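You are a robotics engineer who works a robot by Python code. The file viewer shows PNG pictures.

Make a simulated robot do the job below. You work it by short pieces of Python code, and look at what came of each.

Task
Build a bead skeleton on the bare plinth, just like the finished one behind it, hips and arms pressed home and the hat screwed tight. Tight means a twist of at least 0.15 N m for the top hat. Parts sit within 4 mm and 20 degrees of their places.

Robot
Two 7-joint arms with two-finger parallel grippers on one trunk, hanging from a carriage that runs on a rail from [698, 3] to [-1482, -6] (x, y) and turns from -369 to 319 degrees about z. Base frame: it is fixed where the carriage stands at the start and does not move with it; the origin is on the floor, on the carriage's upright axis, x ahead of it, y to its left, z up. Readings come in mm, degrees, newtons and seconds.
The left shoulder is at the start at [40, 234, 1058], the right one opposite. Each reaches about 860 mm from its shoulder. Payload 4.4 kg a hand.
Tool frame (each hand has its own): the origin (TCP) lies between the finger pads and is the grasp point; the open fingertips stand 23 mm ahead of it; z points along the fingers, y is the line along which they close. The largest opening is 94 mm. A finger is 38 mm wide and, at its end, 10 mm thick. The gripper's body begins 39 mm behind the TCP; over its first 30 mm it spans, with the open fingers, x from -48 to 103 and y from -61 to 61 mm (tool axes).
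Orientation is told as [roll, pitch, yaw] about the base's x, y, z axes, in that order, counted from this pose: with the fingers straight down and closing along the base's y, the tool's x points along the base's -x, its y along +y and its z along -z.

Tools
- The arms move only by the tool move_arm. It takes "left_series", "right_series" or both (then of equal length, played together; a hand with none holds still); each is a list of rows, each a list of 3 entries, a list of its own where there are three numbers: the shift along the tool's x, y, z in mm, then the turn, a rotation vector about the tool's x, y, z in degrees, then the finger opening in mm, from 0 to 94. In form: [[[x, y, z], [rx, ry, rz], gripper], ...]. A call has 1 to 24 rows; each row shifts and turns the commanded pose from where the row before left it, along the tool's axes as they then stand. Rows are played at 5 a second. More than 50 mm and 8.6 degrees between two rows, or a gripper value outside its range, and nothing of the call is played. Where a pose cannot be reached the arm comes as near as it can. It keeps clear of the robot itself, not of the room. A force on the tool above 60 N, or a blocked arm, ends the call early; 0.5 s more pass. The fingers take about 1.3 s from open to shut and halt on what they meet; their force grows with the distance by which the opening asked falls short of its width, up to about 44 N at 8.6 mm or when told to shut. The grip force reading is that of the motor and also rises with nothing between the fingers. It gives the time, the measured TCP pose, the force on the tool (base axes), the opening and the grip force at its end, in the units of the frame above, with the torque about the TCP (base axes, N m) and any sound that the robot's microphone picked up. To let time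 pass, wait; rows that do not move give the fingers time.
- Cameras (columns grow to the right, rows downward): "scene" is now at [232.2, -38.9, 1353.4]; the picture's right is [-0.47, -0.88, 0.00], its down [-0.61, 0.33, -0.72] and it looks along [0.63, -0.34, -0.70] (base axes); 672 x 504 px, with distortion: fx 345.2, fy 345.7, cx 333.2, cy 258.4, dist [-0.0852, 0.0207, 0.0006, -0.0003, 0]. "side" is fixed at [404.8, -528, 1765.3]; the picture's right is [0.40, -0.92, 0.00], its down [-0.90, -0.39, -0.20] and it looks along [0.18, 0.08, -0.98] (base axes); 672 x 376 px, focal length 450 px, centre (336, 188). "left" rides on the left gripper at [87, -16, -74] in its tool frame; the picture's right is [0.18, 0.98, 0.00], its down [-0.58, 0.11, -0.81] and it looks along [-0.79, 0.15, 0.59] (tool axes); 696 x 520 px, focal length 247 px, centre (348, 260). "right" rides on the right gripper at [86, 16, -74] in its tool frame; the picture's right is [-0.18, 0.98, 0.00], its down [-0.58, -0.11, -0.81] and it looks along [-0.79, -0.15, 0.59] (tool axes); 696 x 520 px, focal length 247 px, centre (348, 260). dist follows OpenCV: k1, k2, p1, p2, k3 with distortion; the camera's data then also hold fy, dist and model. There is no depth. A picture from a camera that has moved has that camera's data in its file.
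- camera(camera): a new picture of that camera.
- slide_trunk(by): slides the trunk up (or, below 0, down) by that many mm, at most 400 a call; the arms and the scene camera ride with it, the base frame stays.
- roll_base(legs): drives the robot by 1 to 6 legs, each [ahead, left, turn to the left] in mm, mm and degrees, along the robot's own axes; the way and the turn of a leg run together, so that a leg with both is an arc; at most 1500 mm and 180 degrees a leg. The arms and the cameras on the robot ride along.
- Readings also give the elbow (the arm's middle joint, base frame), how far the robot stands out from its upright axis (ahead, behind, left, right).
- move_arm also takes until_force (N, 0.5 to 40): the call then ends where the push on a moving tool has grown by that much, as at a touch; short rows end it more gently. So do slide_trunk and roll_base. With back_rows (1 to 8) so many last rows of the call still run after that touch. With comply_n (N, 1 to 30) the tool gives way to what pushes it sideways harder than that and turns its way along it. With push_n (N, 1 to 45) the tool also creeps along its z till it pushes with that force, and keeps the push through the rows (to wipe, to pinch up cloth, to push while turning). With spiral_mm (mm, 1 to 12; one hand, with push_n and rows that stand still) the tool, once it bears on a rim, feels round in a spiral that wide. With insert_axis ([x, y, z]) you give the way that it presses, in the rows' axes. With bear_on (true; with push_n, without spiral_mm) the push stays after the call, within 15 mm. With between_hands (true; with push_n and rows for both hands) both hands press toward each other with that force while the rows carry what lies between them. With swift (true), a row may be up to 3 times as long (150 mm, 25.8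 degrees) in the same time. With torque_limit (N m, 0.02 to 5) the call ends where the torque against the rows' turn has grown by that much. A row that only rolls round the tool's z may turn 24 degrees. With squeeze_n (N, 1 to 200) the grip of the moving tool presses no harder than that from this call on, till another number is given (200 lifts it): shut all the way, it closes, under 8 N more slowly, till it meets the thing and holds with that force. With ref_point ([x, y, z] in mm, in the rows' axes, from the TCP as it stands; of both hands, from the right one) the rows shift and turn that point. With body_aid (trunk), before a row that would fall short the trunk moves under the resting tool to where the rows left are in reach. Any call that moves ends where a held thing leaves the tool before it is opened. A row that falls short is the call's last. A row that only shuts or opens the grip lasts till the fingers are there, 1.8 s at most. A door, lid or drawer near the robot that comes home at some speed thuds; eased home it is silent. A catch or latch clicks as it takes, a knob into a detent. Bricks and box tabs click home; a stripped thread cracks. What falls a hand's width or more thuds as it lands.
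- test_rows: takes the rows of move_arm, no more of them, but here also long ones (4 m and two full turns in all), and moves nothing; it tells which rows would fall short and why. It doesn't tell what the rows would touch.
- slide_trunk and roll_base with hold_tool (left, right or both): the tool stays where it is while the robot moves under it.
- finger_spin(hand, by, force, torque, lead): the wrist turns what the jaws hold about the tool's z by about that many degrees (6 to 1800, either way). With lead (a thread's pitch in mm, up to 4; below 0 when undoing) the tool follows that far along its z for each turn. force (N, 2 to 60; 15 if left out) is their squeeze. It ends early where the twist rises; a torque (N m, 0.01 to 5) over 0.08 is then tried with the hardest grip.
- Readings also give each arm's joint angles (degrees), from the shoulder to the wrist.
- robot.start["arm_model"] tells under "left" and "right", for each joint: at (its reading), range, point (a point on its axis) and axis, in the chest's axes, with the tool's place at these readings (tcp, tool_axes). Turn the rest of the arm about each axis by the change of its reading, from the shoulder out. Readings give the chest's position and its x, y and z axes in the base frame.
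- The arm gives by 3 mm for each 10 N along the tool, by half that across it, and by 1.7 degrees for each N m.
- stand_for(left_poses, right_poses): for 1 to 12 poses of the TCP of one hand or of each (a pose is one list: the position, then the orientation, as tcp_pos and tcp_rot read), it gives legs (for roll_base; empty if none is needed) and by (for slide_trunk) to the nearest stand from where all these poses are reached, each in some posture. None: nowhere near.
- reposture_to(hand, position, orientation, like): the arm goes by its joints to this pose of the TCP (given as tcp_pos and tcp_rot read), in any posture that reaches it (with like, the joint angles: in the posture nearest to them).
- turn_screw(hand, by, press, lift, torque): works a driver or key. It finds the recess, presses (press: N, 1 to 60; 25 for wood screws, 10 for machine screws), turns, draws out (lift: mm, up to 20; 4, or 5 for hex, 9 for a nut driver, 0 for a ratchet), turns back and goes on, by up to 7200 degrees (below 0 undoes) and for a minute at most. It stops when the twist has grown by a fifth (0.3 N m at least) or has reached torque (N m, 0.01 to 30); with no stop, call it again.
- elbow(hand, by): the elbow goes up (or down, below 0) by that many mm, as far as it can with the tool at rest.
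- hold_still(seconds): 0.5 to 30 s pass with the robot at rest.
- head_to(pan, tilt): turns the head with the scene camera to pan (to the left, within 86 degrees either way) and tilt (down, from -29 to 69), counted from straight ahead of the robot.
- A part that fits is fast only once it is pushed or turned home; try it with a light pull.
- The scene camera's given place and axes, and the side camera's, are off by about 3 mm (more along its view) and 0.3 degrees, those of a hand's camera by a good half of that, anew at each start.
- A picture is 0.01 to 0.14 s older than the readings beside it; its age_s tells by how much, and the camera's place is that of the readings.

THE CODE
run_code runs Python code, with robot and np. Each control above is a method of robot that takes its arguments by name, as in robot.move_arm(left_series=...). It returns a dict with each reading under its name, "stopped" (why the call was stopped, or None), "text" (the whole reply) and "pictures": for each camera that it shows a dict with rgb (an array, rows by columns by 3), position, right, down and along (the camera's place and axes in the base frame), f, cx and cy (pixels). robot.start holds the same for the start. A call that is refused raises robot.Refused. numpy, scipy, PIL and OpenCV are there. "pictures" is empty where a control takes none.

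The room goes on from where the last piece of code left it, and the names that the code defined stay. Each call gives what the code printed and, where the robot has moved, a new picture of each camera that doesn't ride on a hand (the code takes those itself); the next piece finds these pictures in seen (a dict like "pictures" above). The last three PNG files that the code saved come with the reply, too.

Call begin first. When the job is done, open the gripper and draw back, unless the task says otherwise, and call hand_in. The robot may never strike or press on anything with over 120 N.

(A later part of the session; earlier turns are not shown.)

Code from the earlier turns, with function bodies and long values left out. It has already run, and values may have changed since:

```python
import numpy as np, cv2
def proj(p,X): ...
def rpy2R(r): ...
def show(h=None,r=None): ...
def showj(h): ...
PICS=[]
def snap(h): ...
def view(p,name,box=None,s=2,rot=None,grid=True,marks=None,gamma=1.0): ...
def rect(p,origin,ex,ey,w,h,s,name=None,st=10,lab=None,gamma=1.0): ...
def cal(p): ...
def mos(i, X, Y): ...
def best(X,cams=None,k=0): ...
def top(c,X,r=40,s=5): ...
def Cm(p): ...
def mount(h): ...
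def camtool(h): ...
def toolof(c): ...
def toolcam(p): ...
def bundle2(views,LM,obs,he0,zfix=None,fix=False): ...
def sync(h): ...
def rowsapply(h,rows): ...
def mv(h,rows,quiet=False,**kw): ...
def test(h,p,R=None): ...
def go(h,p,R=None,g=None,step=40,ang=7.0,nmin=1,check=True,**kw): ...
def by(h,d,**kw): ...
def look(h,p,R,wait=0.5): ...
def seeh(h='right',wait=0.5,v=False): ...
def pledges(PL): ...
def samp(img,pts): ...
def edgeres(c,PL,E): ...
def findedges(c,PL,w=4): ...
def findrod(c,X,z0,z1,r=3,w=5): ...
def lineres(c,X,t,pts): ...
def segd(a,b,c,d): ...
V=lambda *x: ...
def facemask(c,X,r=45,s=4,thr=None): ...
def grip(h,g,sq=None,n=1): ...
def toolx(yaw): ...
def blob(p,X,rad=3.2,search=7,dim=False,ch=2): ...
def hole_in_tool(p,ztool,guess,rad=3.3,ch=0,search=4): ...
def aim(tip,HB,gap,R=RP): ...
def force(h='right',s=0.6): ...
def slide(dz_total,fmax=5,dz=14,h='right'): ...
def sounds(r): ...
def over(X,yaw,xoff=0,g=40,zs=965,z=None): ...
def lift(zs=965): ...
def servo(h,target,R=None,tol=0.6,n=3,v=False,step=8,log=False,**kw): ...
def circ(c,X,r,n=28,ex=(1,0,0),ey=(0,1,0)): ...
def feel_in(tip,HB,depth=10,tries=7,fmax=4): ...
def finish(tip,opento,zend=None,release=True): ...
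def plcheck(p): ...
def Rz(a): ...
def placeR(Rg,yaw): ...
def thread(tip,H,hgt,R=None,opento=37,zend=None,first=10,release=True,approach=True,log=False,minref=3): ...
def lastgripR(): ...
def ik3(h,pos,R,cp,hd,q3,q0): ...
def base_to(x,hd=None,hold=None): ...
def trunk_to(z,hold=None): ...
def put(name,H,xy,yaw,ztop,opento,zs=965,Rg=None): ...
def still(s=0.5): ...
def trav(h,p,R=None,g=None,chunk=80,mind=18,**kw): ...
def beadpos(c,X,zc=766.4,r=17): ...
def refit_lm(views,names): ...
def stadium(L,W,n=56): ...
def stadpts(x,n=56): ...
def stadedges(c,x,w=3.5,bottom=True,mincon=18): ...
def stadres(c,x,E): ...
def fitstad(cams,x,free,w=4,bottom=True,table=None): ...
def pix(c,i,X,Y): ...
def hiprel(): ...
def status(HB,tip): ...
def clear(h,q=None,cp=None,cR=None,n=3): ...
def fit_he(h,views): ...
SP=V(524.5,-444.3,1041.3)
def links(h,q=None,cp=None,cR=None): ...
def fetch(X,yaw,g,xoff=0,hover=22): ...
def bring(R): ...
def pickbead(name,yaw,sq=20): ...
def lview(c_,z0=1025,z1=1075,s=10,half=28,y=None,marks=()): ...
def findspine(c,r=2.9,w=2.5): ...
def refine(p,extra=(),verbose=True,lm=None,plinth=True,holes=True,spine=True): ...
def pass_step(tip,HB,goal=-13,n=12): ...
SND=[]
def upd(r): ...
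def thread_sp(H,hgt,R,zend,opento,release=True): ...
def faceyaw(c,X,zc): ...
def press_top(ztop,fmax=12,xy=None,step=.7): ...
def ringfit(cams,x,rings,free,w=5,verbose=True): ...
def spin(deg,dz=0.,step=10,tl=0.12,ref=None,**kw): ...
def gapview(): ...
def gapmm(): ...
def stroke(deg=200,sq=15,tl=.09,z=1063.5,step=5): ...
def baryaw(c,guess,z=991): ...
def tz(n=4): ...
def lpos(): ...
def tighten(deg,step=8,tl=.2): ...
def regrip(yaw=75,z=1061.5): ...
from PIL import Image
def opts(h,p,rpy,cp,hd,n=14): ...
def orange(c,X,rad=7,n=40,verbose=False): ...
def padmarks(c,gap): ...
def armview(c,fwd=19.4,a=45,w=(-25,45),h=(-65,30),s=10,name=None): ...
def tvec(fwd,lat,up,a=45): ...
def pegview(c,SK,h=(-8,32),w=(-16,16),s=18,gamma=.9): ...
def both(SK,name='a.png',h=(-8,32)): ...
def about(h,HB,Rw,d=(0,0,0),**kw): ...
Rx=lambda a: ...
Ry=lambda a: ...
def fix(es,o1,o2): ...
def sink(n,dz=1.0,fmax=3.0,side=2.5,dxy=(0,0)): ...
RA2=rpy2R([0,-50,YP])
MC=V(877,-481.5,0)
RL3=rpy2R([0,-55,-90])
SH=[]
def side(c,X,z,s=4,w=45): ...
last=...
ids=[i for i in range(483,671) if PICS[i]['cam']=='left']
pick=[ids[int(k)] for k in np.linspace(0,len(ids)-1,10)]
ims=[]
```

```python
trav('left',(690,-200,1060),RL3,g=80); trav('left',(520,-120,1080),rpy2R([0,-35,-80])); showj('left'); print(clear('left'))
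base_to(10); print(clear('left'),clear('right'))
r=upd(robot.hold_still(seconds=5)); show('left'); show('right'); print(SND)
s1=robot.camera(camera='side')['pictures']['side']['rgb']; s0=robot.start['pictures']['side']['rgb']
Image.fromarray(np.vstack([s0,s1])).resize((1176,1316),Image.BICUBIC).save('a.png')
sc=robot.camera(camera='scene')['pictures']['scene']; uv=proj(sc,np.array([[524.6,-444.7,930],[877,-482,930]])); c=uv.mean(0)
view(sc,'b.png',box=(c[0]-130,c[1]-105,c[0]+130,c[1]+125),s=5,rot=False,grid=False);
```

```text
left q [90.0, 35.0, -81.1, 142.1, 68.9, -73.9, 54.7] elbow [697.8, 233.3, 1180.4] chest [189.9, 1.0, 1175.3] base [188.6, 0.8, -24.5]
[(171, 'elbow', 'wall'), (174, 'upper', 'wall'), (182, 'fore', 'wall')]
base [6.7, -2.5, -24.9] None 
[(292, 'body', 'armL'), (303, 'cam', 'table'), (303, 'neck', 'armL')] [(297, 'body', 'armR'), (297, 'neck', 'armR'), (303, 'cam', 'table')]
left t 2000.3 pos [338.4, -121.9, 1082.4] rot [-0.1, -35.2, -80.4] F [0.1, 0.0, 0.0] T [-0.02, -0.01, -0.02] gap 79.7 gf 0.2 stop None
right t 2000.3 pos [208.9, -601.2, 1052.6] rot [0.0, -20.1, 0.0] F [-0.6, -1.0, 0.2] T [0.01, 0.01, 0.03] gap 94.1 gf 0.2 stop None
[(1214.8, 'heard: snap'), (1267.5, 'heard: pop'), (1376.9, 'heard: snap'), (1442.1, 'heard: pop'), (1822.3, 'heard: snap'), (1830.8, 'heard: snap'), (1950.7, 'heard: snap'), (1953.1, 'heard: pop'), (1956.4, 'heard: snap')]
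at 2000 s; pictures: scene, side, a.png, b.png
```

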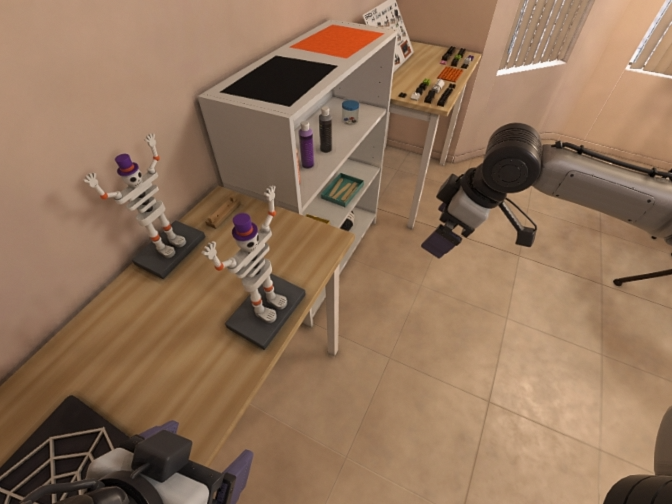

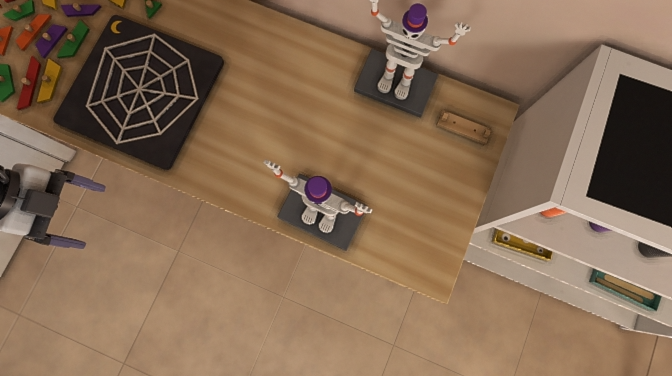

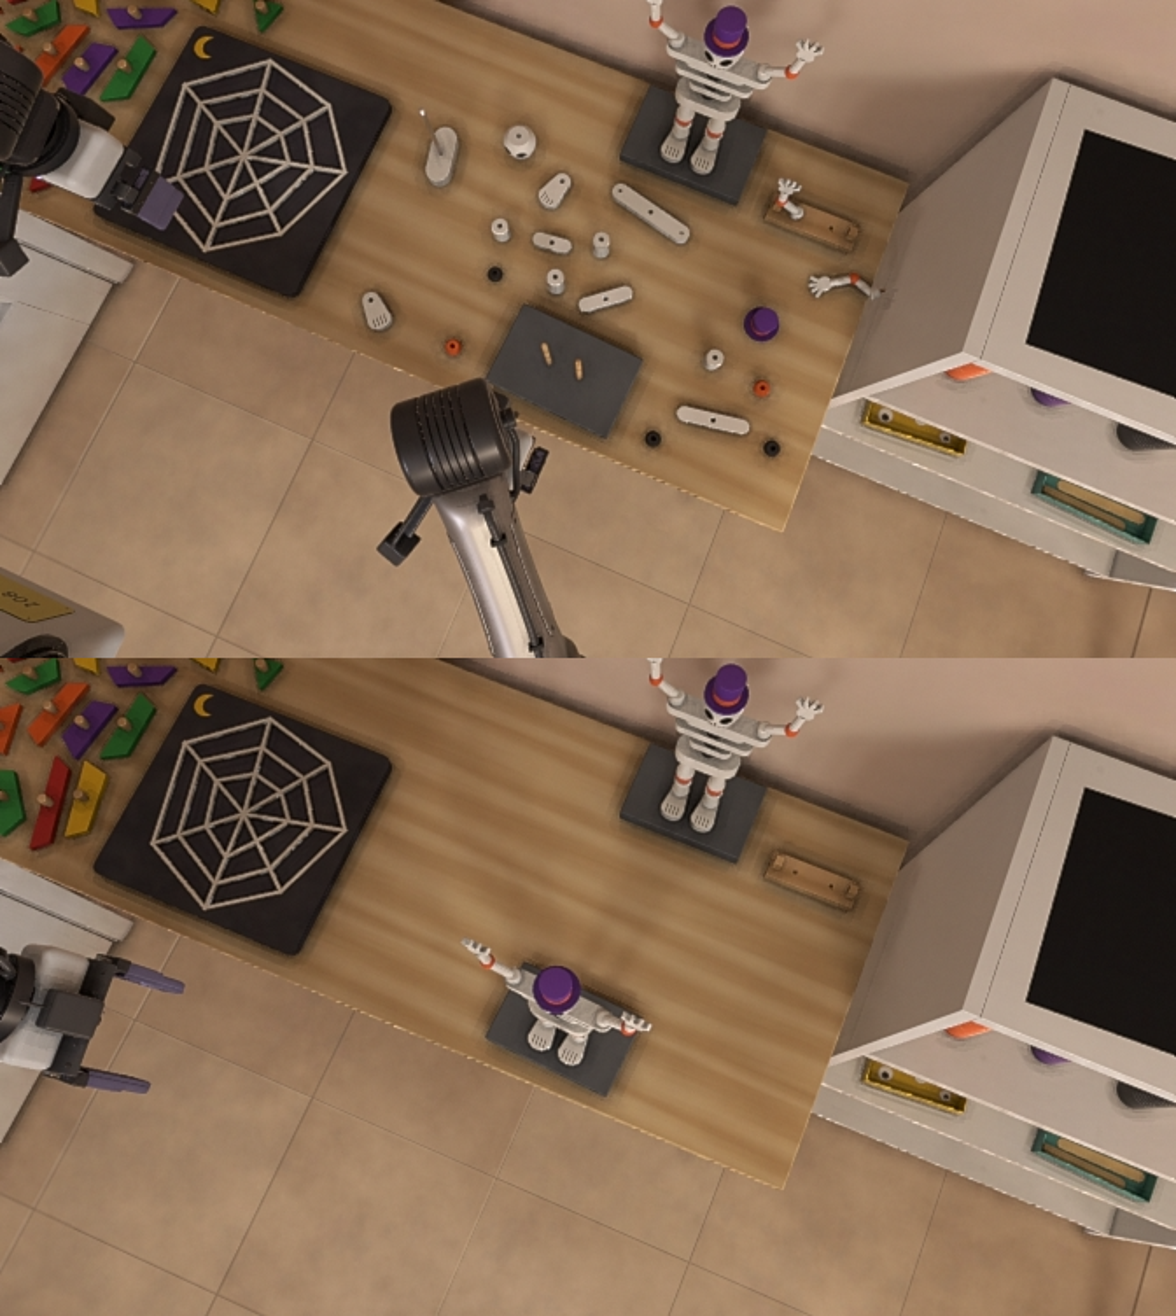

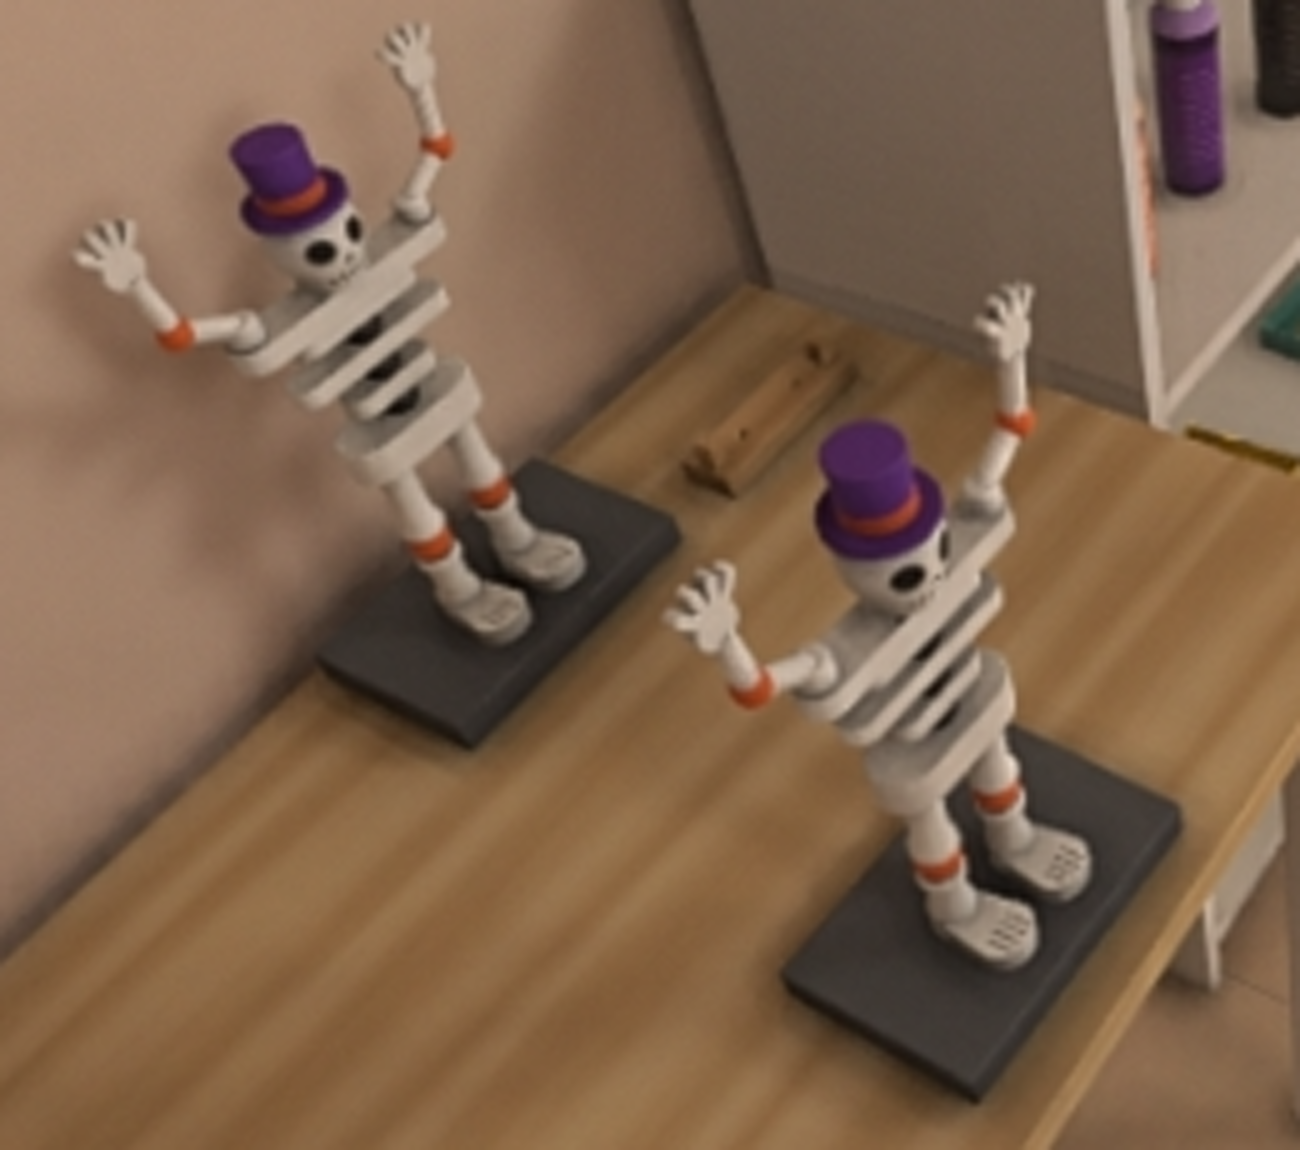

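Request:
hand_in()

```text
Handed in.
```

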